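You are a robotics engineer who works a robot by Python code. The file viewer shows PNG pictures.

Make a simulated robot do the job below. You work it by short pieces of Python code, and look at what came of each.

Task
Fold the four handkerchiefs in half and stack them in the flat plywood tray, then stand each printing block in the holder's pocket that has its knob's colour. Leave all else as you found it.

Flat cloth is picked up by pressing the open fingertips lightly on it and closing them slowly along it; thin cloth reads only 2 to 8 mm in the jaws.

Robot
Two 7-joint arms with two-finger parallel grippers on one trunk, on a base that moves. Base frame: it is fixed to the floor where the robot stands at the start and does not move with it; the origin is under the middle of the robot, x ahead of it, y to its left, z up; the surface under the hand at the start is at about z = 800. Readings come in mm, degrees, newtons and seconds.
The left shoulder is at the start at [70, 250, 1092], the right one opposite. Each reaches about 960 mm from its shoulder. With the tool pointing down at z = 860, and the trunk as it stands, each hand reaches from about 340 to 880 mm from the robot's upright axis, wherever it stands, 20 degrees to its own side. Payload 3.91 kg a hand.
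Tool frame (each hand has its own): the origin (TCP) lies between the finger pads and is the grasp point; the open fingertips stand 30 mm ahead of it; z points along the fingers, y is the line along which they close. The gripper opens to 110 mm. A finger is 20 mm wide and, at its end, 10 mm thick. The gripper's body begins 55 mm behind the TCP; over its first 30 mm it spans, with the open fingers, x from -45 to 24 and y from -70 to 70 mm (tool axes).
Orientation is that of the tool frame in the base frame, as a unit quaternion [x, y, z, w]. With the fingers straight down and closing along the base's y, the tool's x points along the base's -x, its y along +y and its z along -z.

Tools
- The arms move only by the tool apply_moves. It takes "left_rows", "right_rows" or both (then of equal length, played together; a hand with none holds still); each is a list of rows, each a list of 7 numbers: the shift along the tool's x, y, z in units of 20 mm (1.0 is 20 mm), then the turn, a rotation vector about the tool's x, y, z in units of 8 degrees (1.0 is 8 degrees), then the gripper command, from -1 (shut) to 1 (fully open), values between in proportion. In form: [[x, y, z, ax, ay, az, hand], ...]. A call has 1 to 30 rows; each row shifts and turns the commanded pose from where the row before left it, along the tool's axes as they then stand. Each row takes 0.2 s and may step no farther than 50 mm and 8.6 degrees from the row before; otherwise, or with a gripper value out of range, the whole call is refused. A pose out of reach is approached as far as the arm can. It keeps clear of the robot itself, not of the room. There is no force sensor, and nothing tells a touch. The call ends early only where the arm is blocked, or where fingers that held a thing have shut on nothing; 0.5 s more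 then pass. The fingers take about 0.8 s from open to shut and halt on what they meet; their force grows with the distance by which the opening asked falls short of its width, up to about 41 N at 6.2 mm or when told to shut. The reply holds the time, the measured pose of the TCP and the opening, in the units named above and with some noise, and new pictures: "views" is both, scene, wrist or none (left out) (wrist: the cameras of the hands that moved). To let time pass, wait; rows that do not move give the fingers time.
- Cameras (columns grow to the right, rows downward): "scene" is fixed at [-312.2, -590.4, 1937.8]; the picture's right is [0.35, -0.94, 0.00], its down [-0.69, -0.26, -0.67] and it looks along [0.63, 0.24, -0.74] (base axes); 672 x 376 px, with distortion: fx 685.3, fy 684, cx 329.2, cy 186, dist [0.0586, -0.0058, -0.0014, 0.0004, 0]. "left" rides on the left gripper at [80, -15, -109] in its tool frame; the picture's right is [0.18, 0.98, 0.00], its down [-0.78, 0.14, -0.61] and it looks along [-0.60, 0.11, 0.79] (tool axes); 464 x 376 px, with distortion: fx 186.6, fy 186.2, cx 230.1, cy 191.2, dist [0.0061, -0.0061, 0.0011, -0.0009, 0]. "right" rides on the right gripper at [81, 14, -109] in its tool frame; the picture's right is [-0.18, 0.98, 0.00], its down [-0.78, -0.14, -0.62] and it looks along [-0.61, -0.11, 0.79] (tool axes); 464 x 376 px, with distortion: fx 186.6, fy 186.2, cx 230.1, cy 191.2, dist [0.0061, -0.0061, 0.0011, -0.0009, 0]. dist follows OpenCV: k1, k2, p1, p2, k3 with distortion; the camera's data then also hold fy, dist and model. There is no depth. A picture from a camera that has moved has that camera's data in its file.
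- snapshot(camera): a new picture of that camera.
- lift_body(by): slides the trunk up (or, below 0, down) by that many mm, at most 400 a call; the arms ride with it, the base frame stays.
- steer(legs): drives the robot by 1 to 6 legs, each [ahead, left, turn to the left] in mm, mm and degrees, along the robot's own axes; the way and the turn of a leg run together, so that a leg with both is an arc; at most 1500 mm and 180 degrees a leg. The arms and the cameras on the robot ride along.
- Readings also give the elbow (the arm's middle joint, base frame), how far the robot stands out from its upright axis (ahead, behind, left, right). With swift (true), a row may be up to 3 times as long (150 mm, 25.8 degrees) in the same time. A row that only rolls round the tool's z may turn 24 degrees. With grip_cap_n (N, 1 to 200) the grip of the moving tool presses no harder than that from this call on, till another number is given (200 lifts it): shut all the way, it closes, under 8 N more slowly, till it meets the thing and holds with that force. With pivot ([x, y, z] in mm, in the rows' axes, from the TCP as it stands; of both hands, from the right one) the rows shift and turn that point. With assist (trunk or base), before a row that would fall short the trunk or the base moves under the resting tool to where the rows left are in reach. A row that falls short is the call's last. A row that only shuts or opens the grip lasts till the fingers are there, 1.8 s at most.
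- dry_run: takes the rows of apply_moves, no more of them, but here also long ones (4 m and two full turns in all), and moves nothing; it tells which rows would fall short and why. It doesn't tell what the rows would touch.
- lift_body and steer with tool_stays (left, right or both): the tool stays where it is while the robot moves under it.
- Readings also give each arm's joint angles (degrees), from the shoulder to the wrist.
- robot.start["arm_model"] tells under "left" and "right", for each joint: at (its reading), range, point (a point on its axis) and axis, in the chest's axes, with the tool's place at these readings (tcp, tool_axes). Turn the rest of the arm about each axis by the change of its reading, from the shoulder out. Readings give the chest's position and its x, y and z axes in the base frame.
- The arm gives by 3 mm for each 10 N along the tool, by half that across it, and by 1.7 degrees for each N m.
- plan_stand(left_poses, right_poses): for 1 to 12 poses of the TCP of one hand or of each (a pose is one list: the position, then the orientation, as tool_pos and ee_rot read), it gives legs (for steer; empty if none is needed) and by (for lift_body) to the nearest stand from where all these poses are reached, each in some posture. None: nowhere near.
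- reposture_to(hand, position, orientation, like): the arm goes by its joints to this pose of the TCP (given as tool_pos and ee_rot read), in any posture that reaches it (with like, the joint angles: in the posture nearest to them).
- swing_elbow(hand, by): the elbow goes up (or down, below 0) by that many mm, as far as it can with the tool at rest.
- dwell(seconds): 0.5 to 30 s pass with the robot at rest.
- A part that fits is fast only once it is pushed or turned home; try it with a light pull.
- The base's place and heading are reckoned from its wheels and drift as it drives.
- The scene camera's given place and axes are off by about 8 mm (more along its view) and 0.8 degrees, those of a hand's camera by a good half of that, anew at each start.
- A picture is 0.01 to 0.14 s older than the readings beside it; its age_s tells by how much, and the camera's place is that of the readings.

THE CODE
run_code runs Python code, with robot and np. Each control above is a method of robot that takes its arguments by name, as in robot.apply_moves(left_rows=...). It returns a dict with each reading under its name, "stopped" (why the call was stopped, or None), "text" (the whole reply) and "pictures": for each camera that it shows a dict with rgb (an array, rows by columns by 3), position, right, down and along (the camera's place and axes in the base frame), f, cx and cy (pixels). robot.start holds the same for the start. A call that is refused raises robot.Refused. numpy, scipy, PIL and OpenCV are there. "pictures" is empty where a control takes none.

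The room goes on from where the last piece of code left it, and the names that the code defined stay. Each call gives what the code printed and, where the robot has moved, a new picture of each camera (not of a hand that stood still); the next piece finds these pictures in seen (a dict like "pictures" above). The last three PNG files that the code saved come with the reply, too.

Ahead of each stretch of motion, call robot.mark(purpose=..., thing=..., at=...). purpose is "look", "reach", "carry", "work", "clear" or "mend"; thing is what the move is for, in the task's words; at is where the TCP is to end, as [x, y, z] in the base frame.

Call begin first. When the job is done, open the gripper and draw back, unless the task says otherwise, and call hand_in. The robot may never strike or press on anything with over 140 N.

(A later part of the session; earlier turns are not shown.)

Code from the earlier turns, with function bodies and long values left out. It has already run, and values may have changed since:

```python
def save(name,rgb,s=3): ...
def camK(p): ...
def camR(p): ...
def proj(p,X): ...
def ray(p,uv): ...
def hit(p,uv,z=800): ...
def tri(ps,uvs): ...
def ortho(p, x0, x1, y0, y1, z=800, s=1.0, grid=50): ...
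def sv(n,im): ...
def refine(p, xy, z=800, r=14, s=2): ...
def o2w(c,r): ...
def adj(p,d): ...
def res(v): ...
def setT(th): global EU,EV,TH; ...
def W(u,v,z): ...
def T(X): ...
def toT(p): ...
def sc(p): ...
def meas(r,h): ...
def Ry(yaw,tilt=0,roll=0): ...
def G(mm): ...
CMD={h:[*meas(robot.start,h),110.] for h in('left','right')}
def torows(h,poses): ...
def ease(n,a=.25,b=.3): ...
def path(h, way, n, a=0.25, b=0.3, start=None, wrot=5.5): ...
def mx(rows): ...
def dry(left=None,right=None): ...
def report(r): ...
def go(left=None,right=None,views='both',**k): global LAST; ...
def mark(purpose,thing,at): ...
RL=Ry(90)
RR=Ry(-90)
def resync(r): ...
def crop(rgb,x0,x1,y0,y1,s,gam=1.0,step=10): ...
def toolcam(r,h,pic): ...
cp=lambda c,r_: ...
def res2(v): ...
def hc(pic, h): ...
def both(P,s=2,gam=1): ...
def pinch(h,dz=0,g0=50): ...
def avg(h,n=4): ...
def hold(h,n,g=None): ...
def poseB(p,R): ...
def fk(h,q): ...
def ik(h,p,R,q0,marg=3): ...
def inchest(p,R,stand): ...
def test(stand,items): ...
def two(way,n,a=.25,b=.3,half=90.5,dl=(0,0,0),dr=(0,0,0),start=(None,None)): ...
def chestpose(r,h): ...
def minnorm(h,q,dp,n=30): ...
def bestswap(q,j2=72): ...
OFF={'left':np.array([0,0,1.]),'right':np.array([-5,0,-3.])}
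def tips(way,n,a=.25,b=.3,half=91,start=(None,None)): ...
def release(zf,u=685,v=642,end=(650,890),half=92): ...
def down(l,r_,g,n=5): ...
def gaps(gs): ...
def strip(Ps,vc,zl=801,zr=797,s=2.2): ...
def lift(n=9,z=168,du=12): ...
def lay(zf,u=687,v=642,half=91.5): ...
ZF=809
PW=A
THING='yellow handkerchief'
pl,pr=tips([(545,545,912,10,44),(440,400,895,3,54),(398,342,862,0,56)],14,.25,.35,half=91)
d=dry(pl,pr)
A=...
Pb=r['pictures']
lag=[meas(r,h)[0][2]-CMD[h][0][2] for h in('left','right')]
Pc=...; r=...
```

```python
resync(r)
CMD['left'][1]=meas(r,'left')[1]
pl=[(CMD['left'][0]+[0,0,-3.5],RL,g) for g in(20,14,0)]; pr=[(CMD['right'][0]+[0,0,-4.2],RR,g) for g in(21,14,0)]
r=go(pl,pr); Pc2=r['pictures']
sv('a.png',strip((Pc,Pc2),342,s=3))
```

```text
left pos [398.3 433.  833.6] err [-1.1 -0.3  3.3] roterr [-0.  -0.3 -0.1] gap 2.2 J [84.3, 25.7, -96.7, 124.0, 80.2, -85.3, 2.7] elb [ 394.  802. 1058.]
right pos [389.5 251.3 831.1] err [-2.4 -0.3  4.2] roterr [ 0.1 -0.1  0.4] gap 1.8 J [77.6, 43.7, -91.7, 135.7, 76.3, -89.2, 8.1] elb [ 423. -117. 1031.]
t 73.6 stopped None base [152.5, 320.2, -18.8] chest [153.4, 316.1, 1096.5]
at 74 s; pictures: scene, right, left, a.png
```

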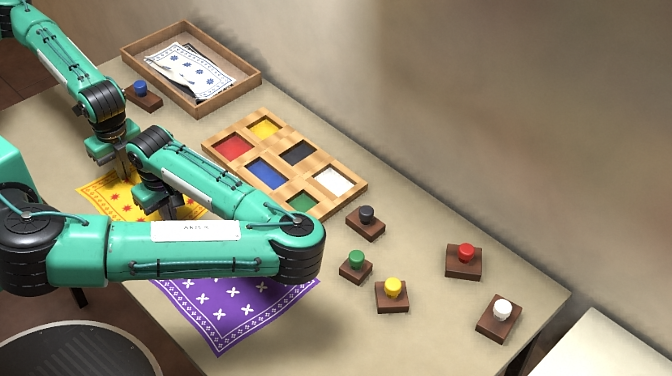

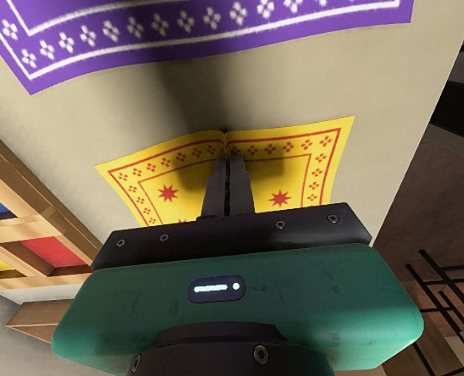

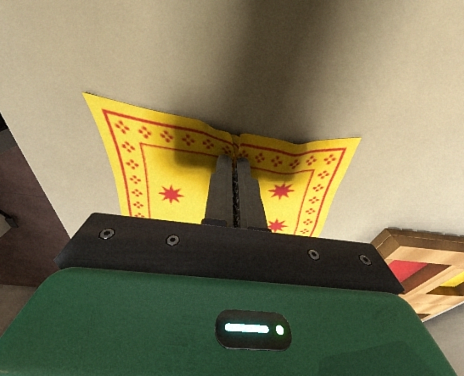

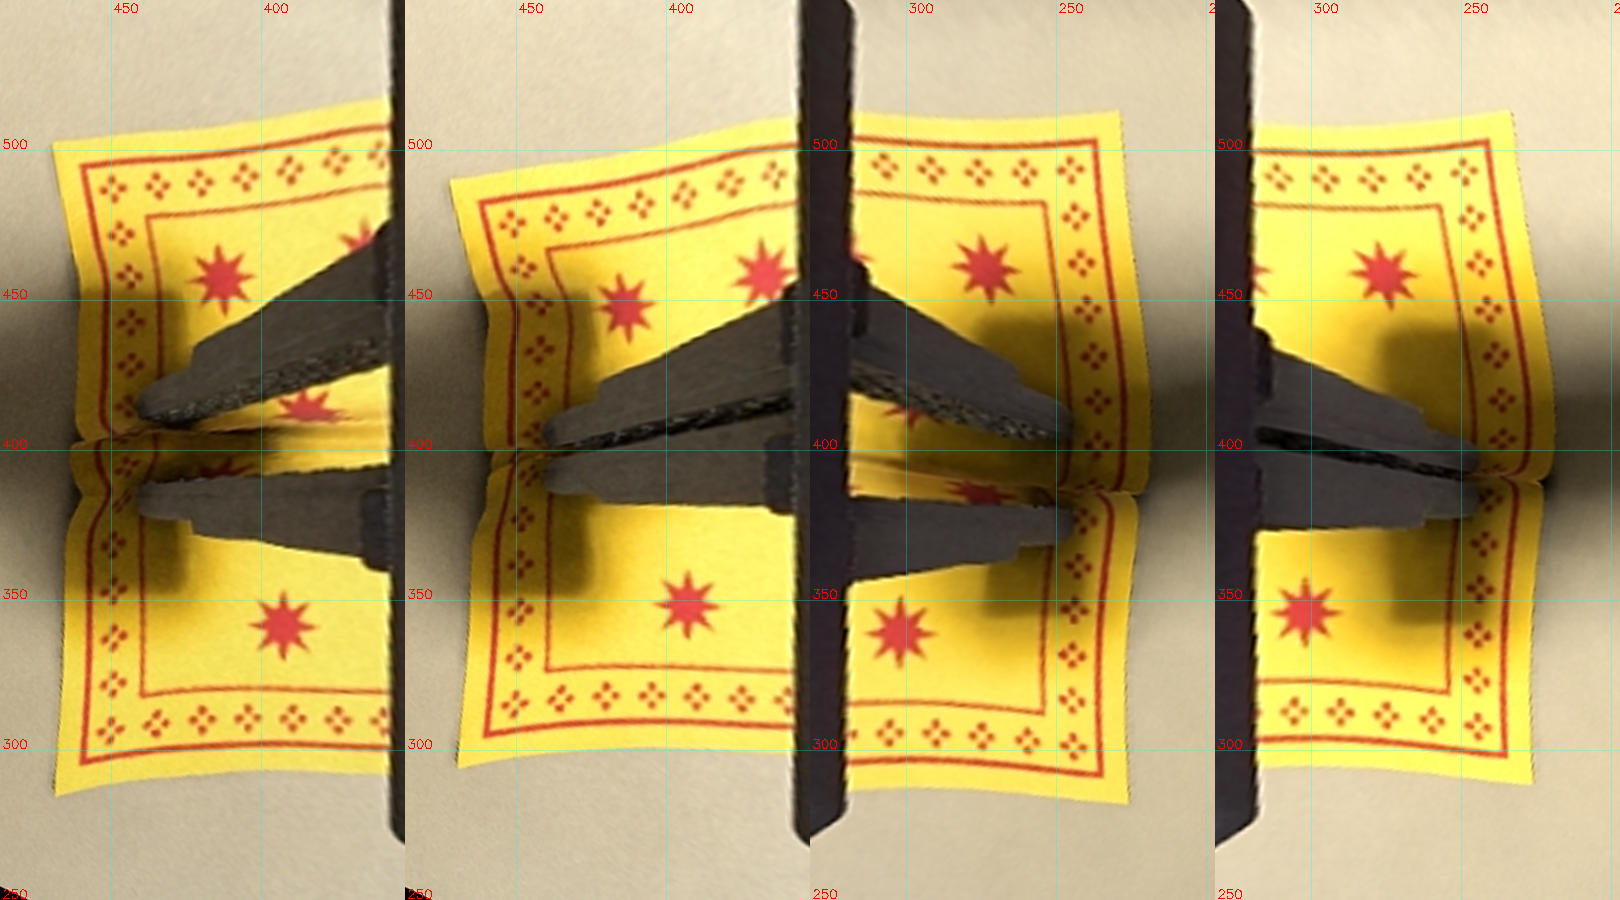

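```python
ZF=814
l1,r1=lift(9,165,10)
l2,r2=tips([(470,420,992,5,0),(595,560,1002,14,0),(720,632,985,21,0),(795,641,ZF+138,24,0)],21,0,.4,half=91,start=(l1[-1],r1[-1]))
d=dry(l1+l2,r1+r2)
if 'every row' in d['text']:
    mark('carry',THING,(783,641,978))
    r=go(l1+l2,r1+r2)
    A={h:avg(h,2) for h in('left','right','scene')}
    sv('a.png',both(A,2,.9)); sv('b.png',crop(A['scene']['rgb'],100,290,0,130,8,.9))
```

```text
{'left_rows': (30, (np.float64(30.0), np.float64(1.4))), 'right_rows': (30, (np.float64(30.1), np.float64(1.4)))}
every row is in reach
left pos [783.2 733.1 979.9] err [ 0.4  1.1 -0.5] roterr [-0.2  0.3 -0.2] gap 2.2 J [91.4, 35.6, -82.8, 65.5, 78.2, -75.7, -66.1] elb [ 357.  859. 1109.]
right pos [776.7 552.9 977.5] err [-1.1  2.9  1.1] roterr [-0.   0.   0.3] gap 1.8 J [94.6, -11.8, -88.6, 38.3, 72.1, -80.4, -32.8] elb [ 473.  254. 1130.]
t 79.9 stopped None base [152.5, 320.1, -18.8] chest [157.9, 316.7, 1098.5]
at 81 s; pictures: scene, right, left, a.png, b.png
```

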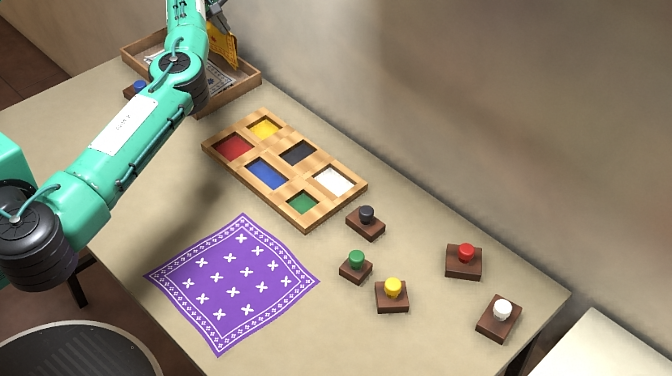

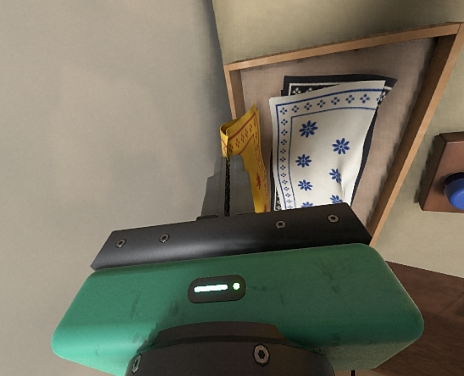

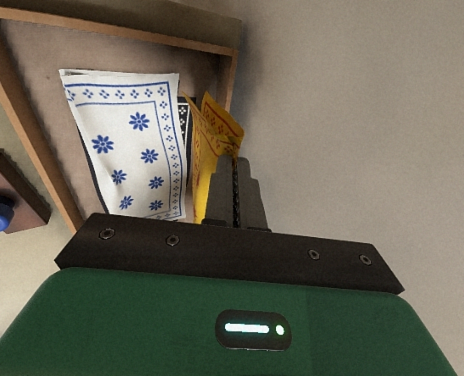

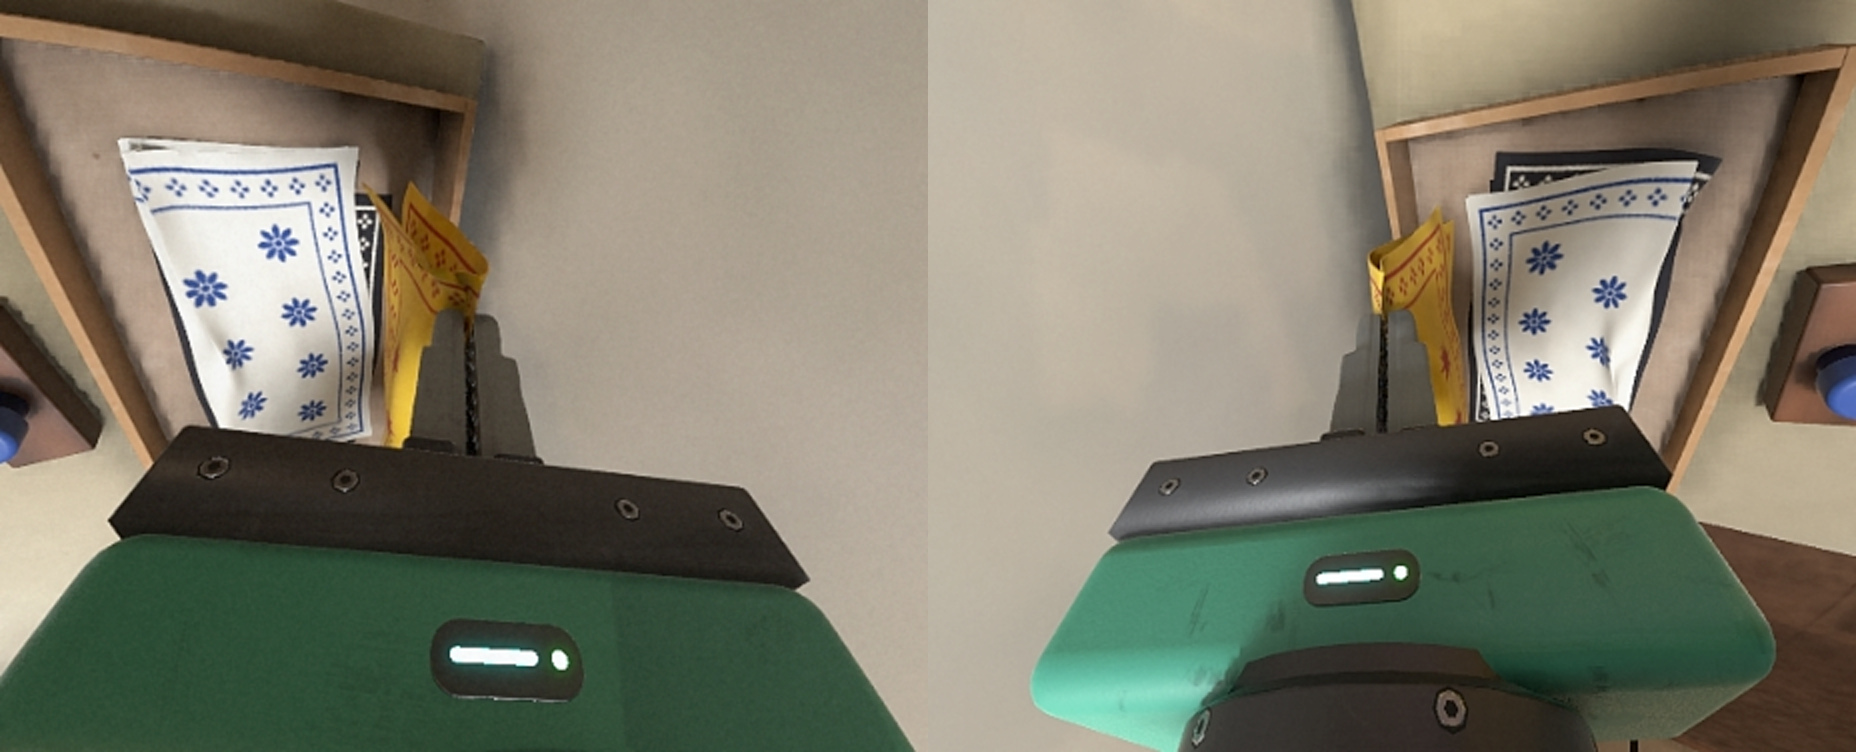

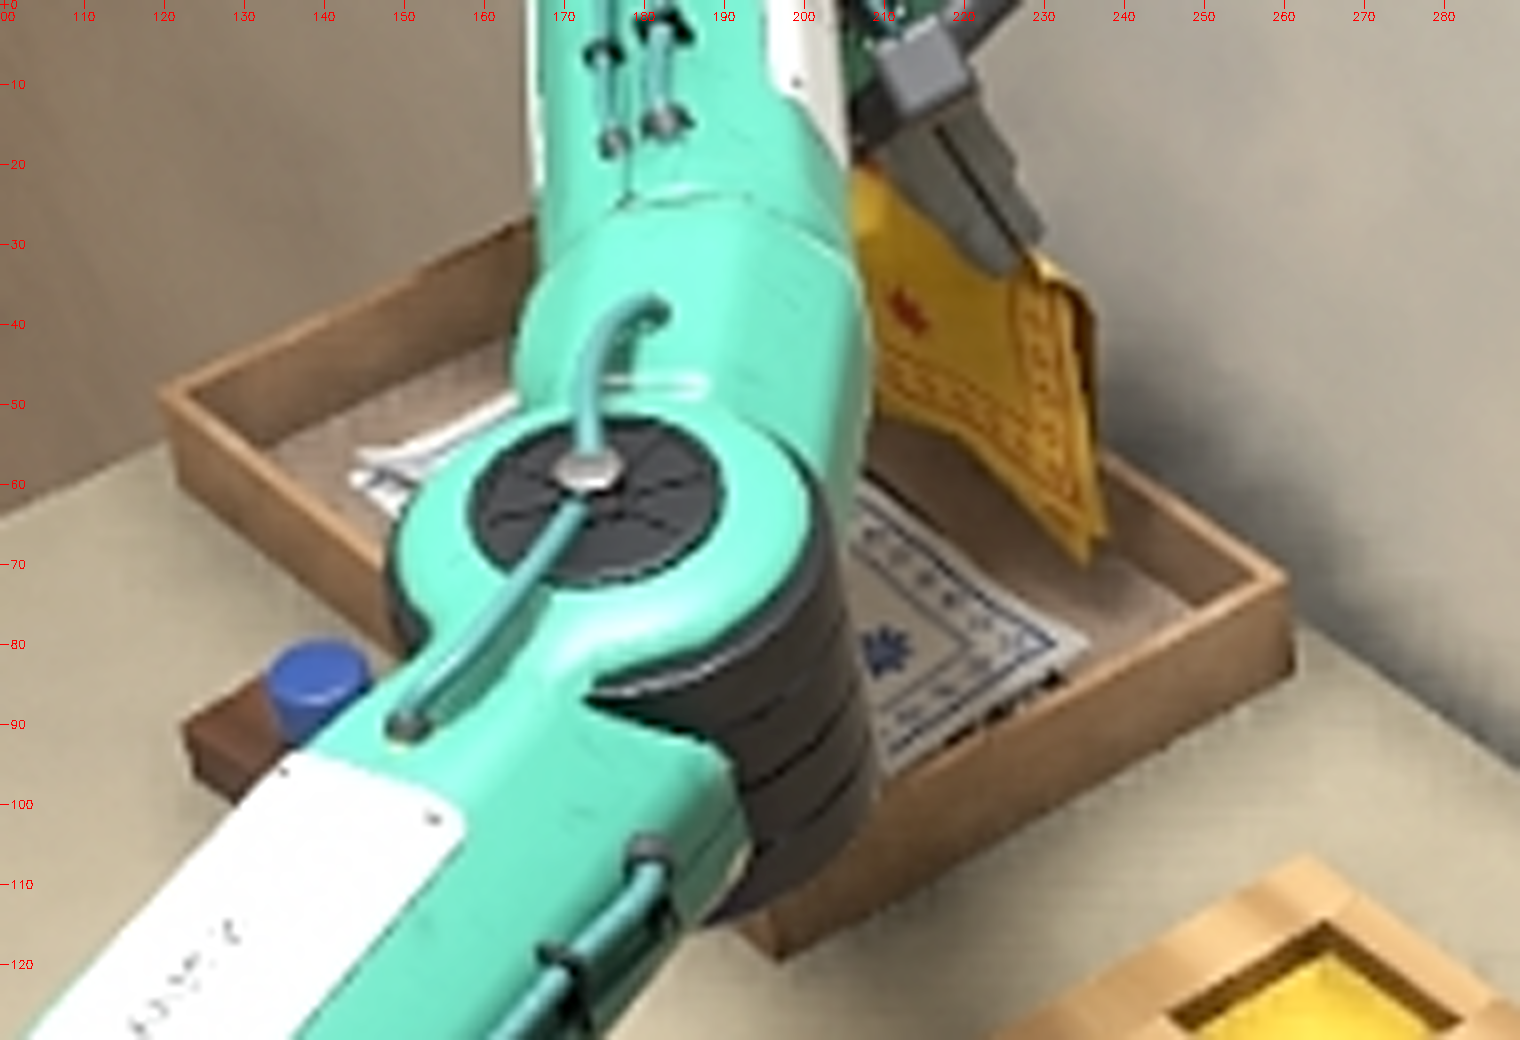

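```python
c1=hc(PW['right'],'right'); c2=hc(A['right'],'right')
for nm,a,b in(('row2 R',(219.5,165),(340.7,146)),('row2 M',(226,189),(336,175)),('row1 R',(192,150),(308,128.5)),('corner',(151.3,122.3),(268.7,98)),('fold R',(226.3,109.7),(384.3,80)),('mark7',(219.5,124.5),(375,97))):
    X,e=tri([c1,c2],[a,b]); print(nm,X-OFF['right'],np.round(e,1))
c1=hc(PW['left'],'left'); c2=hc(A['left'],'left')
for nm,a,b in(('row2 L',(236.7,163),(102.5,144)),('row2 M',(235,190),(118.5,176.5)),('row1 L',(269,143.3),(139,121)),('corner',(316.8,100.8),(179,73)),('fold L',(230,99.5),(59,69))):
    X,e=tri([c1,c2],[a,b]); print(nm,X-OFF['left'],np.round(e,1))
```

```text
row2 R [701.42 599.76 812.97] [0.3 0.3]
row2 M [700.2  644.92 813.56] [1.4 1.4]
row1 R [744.79 579.13 804.62] [0.1 0.1]
corner [799.33 535.55 802.35] [0.4 0.4]
fold R [674.46 524.18 815.6 ] [0. 0.]
mark7 [680.67 536.35 828.41] [0.4 0.4]
row2 L [689.9  689.44 813.36] [1.1 1.1]
row2 M [698.53 639.02 810.11] [2.1 2.1]
row1 L [733.6  716.12 807.43] [0.7 0.7]
corner [782.76 774.   807.4 ] [0.9 0.9]
fold L [669.35 764.32 806.47] [0.8 0.8]
at 81 s; pictures: none, as the robot has not moved
```

```python
ZF=814
mark('carry',THING,(674,640,ZF+45))
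r=go(*lay(ZF,u=685,v=639.5,half=92.5))
A={h:avg(h,2) for h in('left','right')}
sv('a.png',both(A,2,.9))
```

```text
left pos [673.9 731.8 859.6] err [ 0.1 -0.2 -0.2] roterr [-0.1 -0.1 -0.2] gap 2.2 J [82.6, 49.6, -86.9, 91.2, 71.7, -69.5, -52.2] elb [ 285.  927. 1057.]
right pos [668.  548.8 857. ] err [-0.7  1.8  1.2] roterr [ 0.1 -0.4  0.4] gap 1.8 J [87.1, -2.4, -94.4, 68.8, 66.5, -80.2, -9.8] elb [ 493.  190. 1069.]
t 83.6 stopped None base [152.5, 320.1, -18.8] chest [157.0, 317.0, 1090.8]
at 84 s; pictures: scene, right, left, a.png
```

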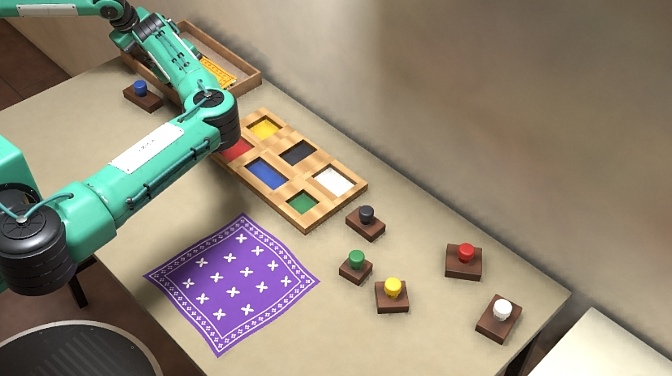

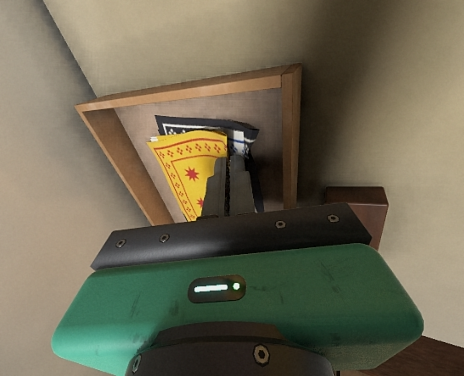

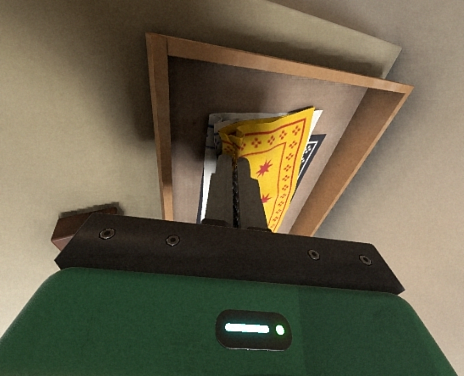

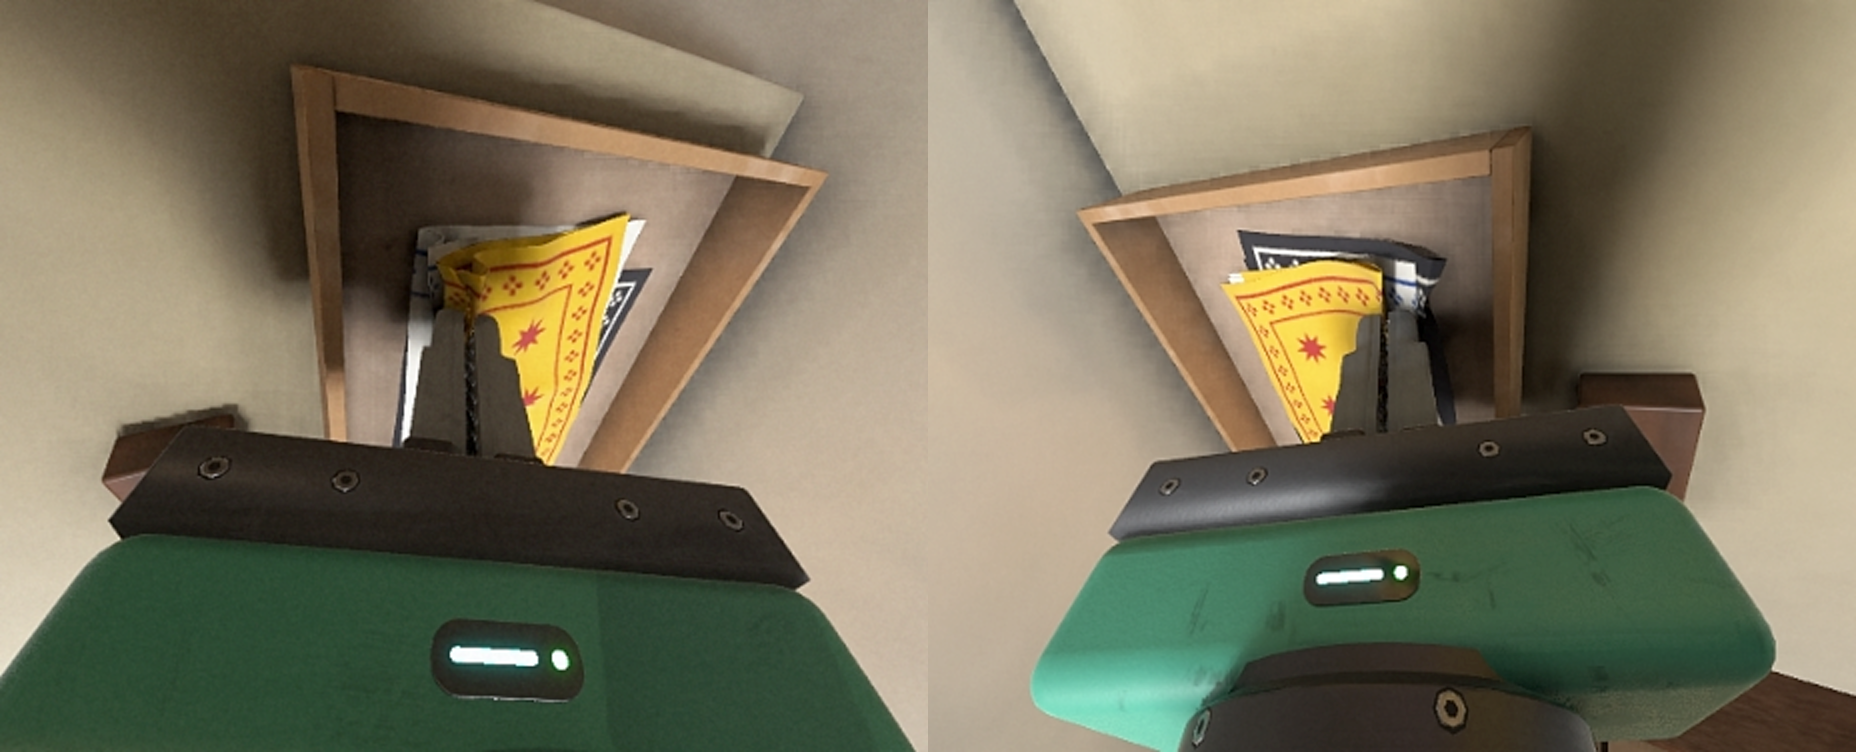

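```python
def release2(zf,u,v,half,end=(645,895)):
    a=tips([(u-9,v,zf+20,22,22)],2,0,0,half=half)
    b=tips([(u-20,v,zf+38,22,24),(end[0],v,end[1],18,34)],6,.3,.3,half=half,start=(a[0][-1],a[1][-1]))
    return a[0]+b[0],a[1]+b[1]
mark('clear',THING,(636,640,925))
r=go(*release2(ZF,685,639.5,92.5))
A={h:avg(h,3) for h in('left','right')}; PY=A
sv('a.png',np.hstack([crop(A['left']['rgb'],200,330,90,230,7,.9),crop(A['right']['rgb'],140,270,90,230,7,.9)]))
sv('b.png',np.hstack([ortho(hc(A[h],h),600,870,460,830,z,2.4) for h,z in(('left',813),('right',809))]))
```

```text
left pos [636.4 732.4 924.4] err [ 0.7  0.4 -0.1] roterr [-0.  -0.3 -0.1] gap 32.6 J [87.4, 52.9, -83.9, 97.0, 77.4, -79.6, -51.7] elb [ 268.  940. 1081.]
right pos [629.2 546.3 921.2] err [-1.6 -0.7  0.7] roterr [-0.1 -0.2  0.1] gap 32.6 J [90.9, -1.0, -89.1, 74.9, 72.4, -88.5, -7.9] elb [ 495.  181. 1097.]
t 86.6 stopped None base [152.5, 320.1, -18.8] chest [156.9, 316.9, 1090.7]
at 87 s; pictures: scene, right, left, a.png, b.png
```

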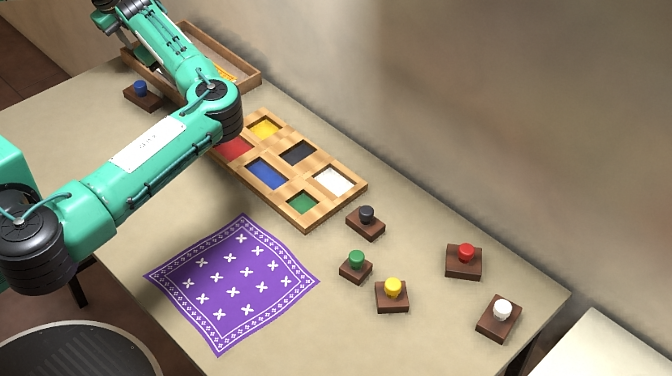

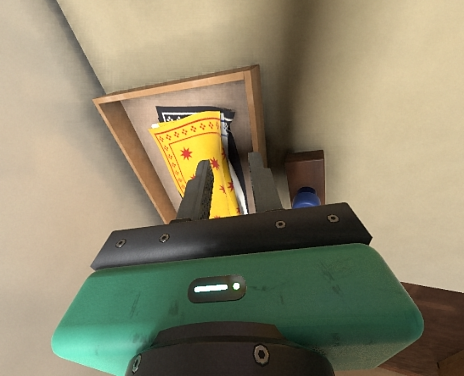

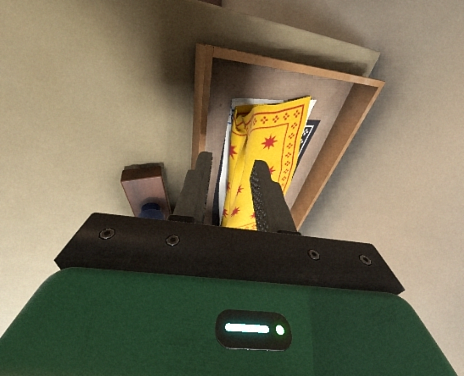

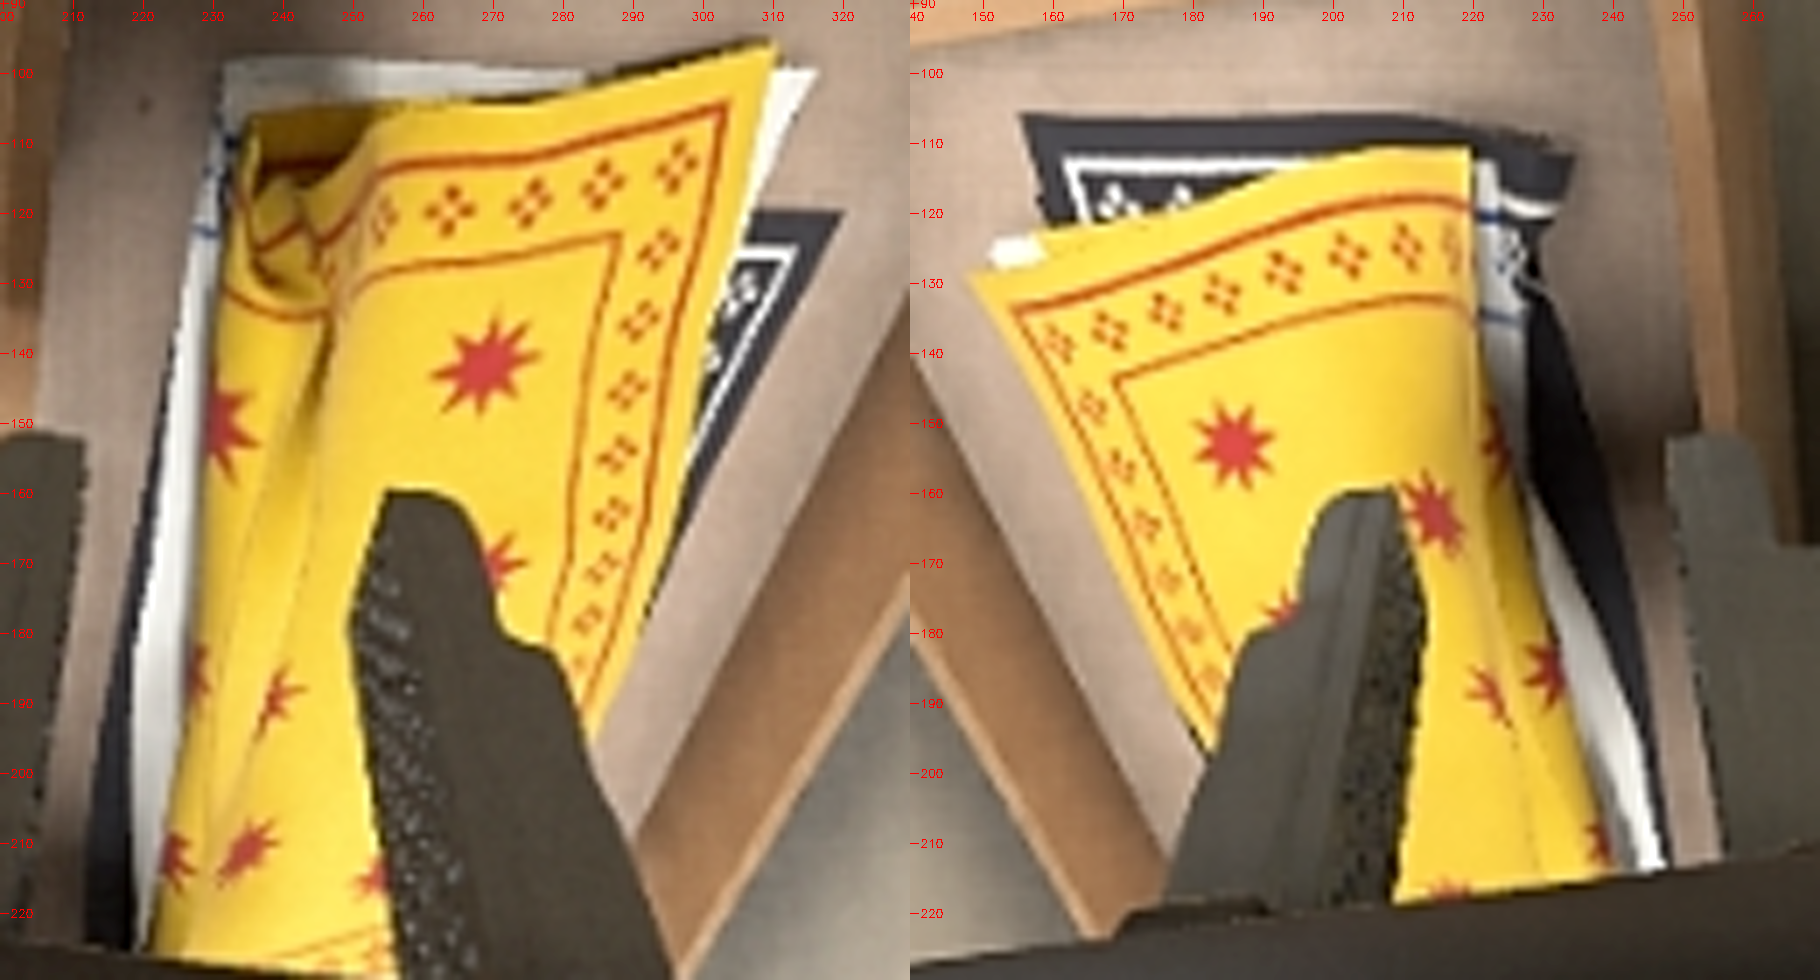

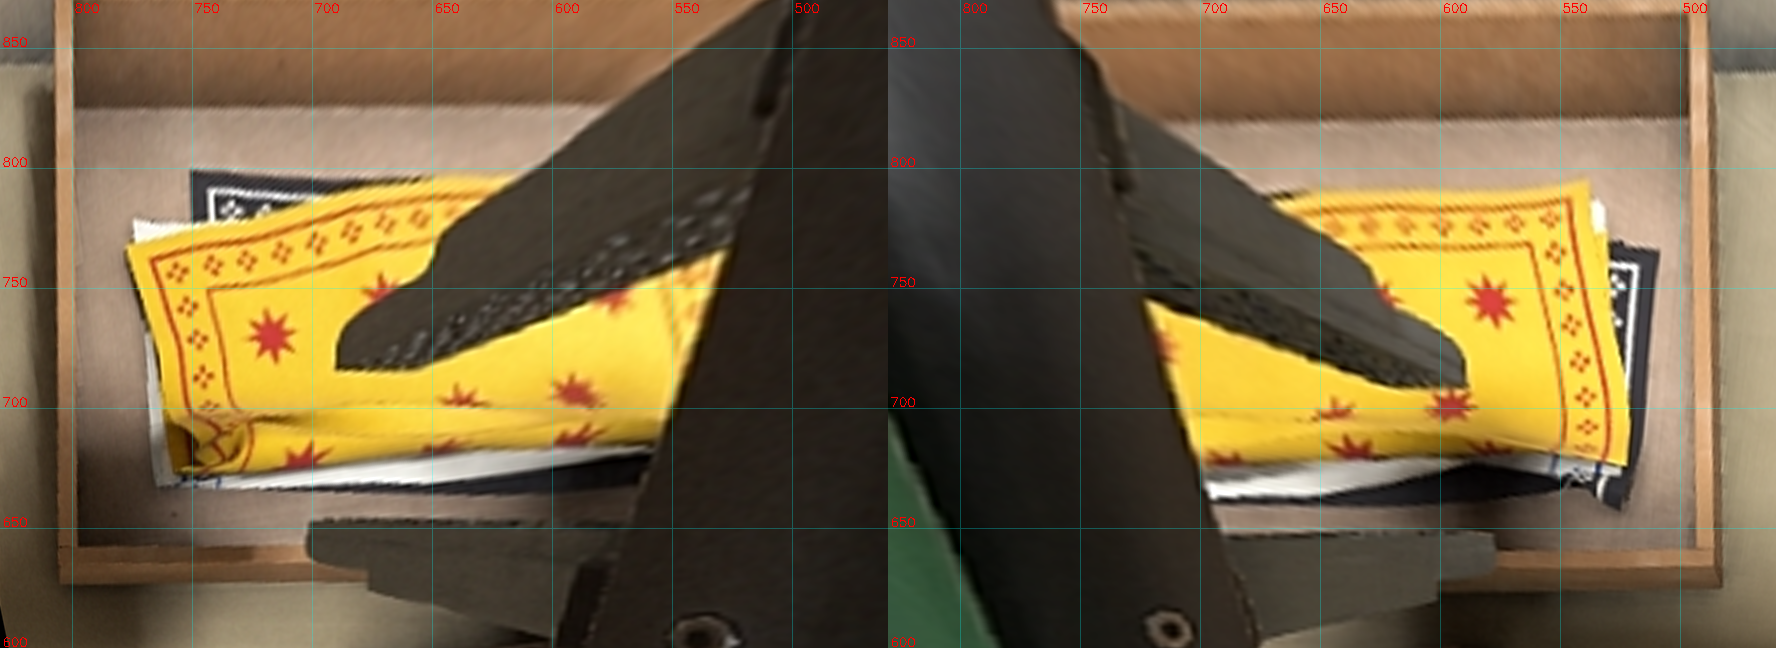

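```python
cl=hc(PY['left'],'left'); cr=hc(PY['right'],'right'); cr['position']=cr['position']-np.array([-5,8,-4]); 
for nm,a,b in(('row2 M',(239.3,190),(222.3,188.5)),('row2 R',(235,211),(214,163)),('row3 MR',(225,212),(230.5,185.5)),('row3 ML',(227.5,187),(238,210))):
    X,e=tri([cl,cr],[a,b]); print(nm,X,np.round(e,1))
S=avg('scene',4); sv('b.png',crop(S['rgb'],100,290,0,130,8,.9))
```

```text
row2 M [704.35 636.07 812.19] [0.4 0.4]
row2 R [707.56 588.38 811.01] [0. 0.]
row3 MR [678.45 612.22 832.92] [0.2 0.2]
row3 ML [674.25 660.46 833.32] [0.1 0.1]
at 87 s; pictures: b.png
```

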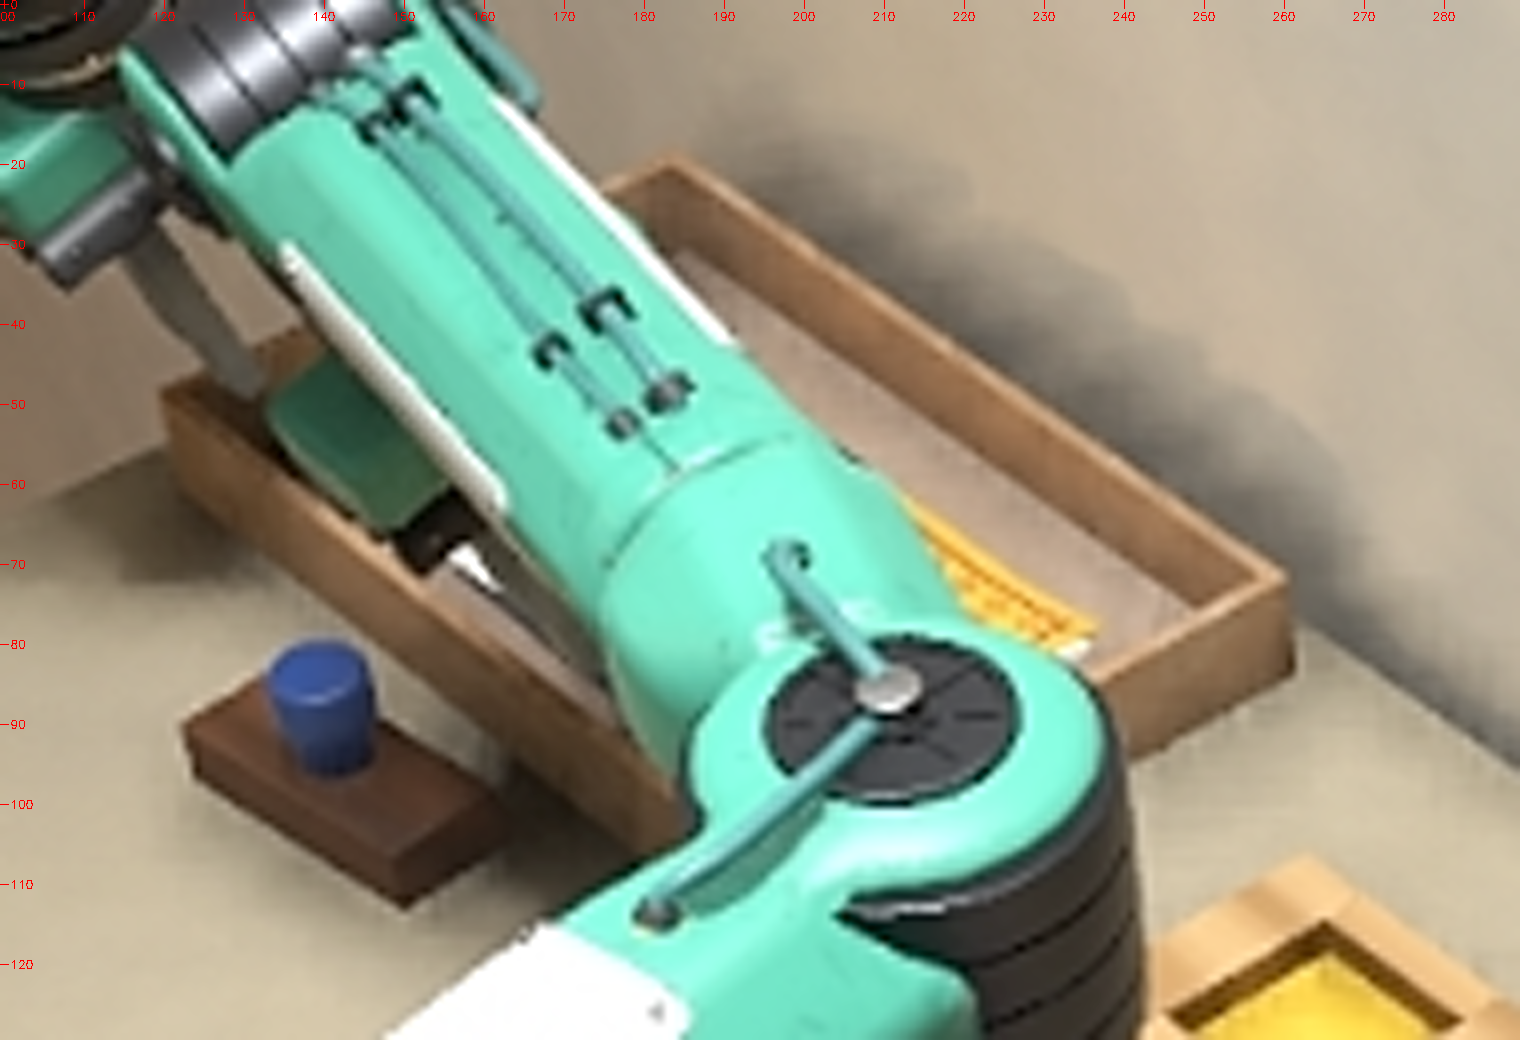

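```python
mark('mend',THING,(655,668,865))
w=[(700,662,872,22,8),(726,667,842,24,0),(722,668,824,24,0),(700,668,824,24,0),(680,668,828,24,0),(665,668,833,24,0),(645,662,885,20,0)]
a=tips(w[:3],8,.3,.3,half=69); b=tips(w[3:],11,.15,.2,half=69,start=(a[0][-1],a[1][-1]))
d=dry(a[0]+b[0],a[1]+b[1])
if 'every row' in d['text']:
    r=go(a[0]+b[0],a[1]+b[1])
    A={h:avg(h,3) for h in('left','right')}; PY2=A
    sv('a.png',np.hstack([crop(A['left']['rgb'],200,330,90,230,7,.9),crop(A['right']['rgb'],140,270,60,200,7,.9)]))
    sv('b.png',np.hstack([ortho(hc(A[h],h),600,870,460,830,z,2.4) for h,z in(('left',813),('right',809))]))
```

```text
{'left_rows': (19, (np.float64(20.1), np.float64(1.3))), 'right_rows': (19, (np.float64(22.5), np.float64(1.2)))}
every row is in reach
left pos [635.3 731.1 914. ] err [ 0.5  0.1 -0.2] roterr [-0.1 -0.6 -0.1] gap 0.0 J [86.0, 53.7, -84.0, 98.7, 74.9, -77.0, -50.3] elb [ 263.  944. 1076.]
right pos [628.2 592.7 911.2] err [-1.6 -0.3  1. ] roterr [ 0.  -0.4  0. ] gap 0.0 J [90.5, -7.8, -90.7, 67.6, 70.4, -86.5, -7.6] elb [ 483.  227. 1096.]
t 90.9 stopped None base [152.5, 320.2, -18.8] chest [157.0, 317.2, 1091.9]
at 91 s; pictures: scene, right, left, a.png, b.png
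```

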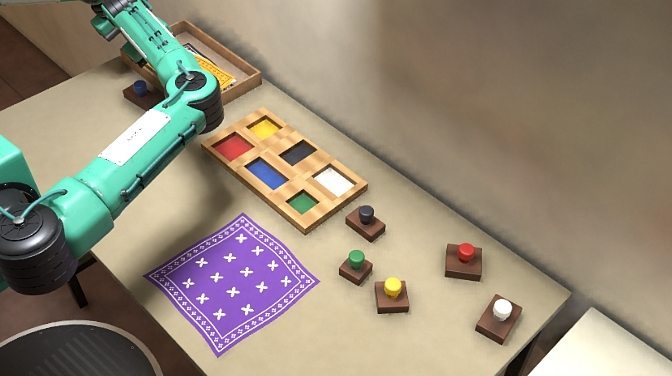

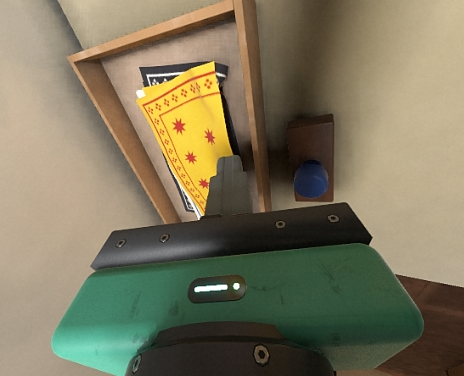

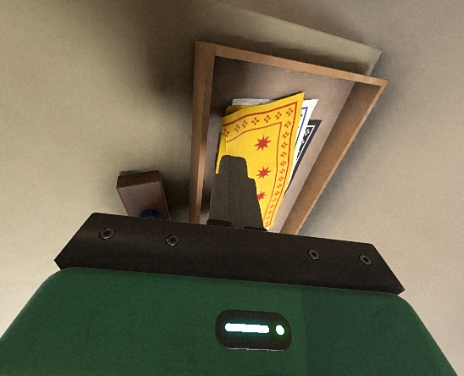

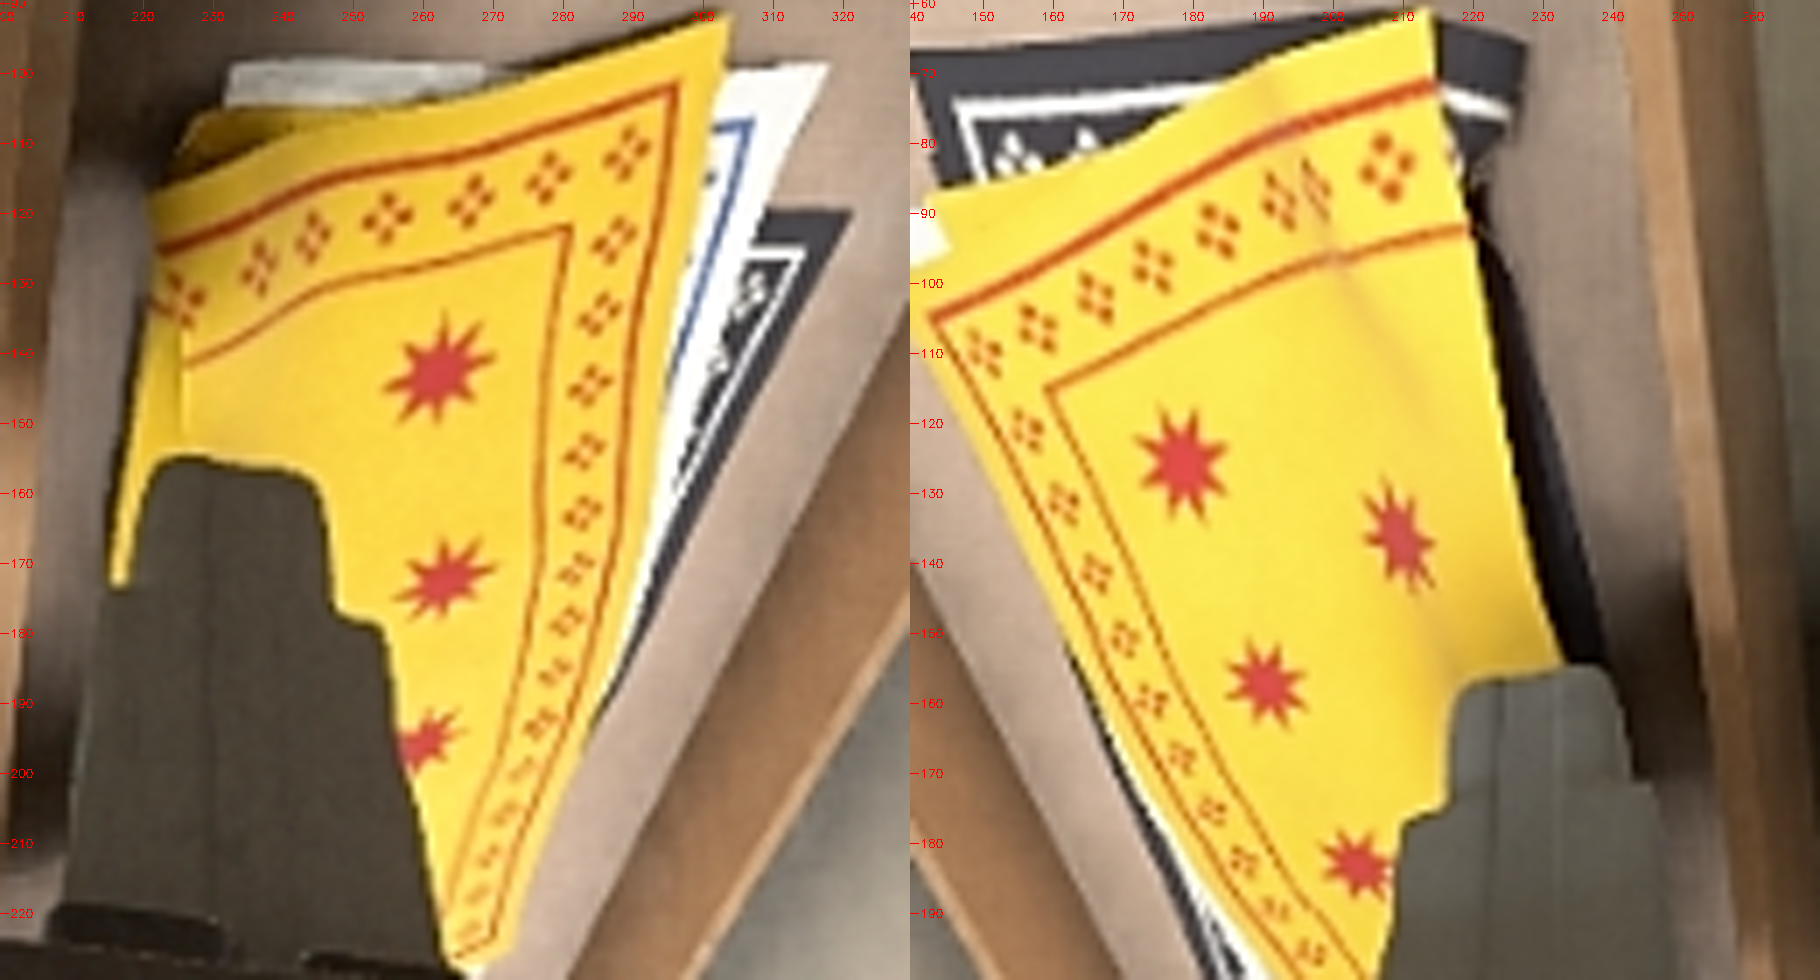

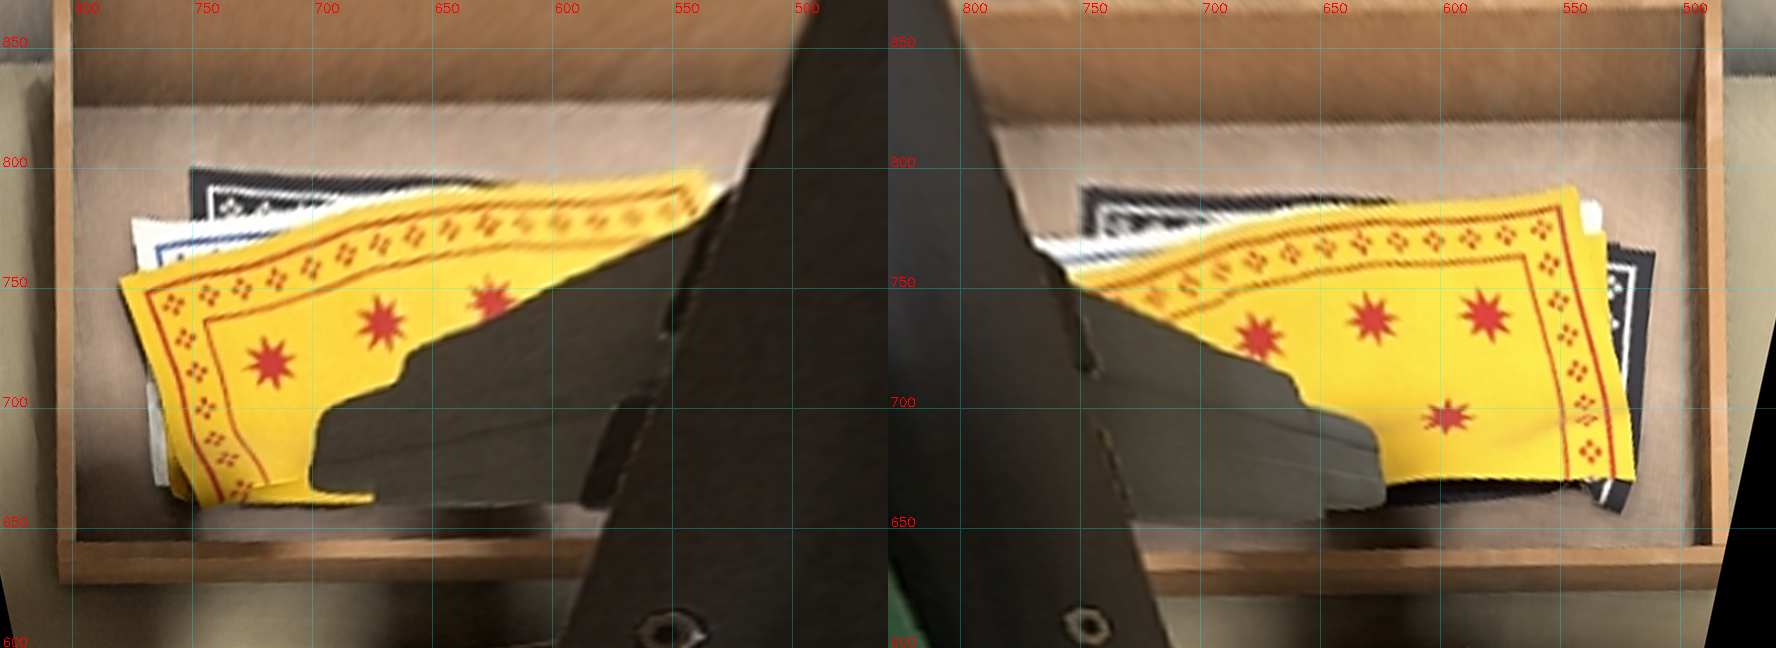

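```python
THING='purple handkerchief'
def tips2(way,n,a=.25,b=.3):
    out=[]
    for h,sg in(('left',1),('right',-1)):
        w=[]
        for u,v,z,t,g,half in way:
            R=Ry(90*sg,t); w.append((np.array([u,v+sg*half,z])+OFF[h]-30*R[:,2],R,g))
        out.append(path(h,w,n,a,b))
    return out
pl,pr=tips2([(560,560,915,12,20,80),(460,300,915,4,45,90),(410,100,885,0,56,91),(399,41,862,0,56,91)],20,.25,.3)
d=dry(pl+[(np.array([400,132,829.]),RL,56),(np.array([410,132,1000.]),RL,56)],pr+[(np.array([394,-50,826.]),RR,56),(np.array([404,-50,997.]),RR,56)])
if 'every row' in d['text']:
    mark('reach',THING,(397,41,892))
    r=go(pl,pr)
    A={h:avg(h,2) for h in('left','right','scene')}
    sv('a.png',np.hstack([ortho(hc(A[h],h),230,570,-125,215,z,2.4) for h,z in(('left',801),('right',797))]))
    sv('b.png',crop(A['scene']['rgb'],100,290,0,130,8,.9))
```

```text
{'left_rows': (22, (np.float64(171.3), np.float64(2.4))), 'right_rows': (22, (np.float64(171.3), np.float64(2.5)))}
every row is in reach
left pos [398.8 132.4 893.5] err [-0.2  0.4  0.5] roterr [ 0.  0. -0.] gap 54.9 J [87.5, -18.5, -89.0, 86.6, 87.3, -91.6, 8.7] elb [ 432.  503. 1075.]
right pos [394.2 -50.5 888. ] err [ 0.2 -0.5 -1. ] roterr [ 0.1 -0.3 -0. ] gap 54.9 J [77.6, 98.0, -80.8, 135.4, 88.7, -86.4, -46.1] elb [ 110. -290. 1102.]
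t 96.0 stopped None base [152.5, 320.1, -18.8] chest [153.5, 313.0, 1091.4]
at 96 s; pictures: scene, right, left, a.png, b.png
```

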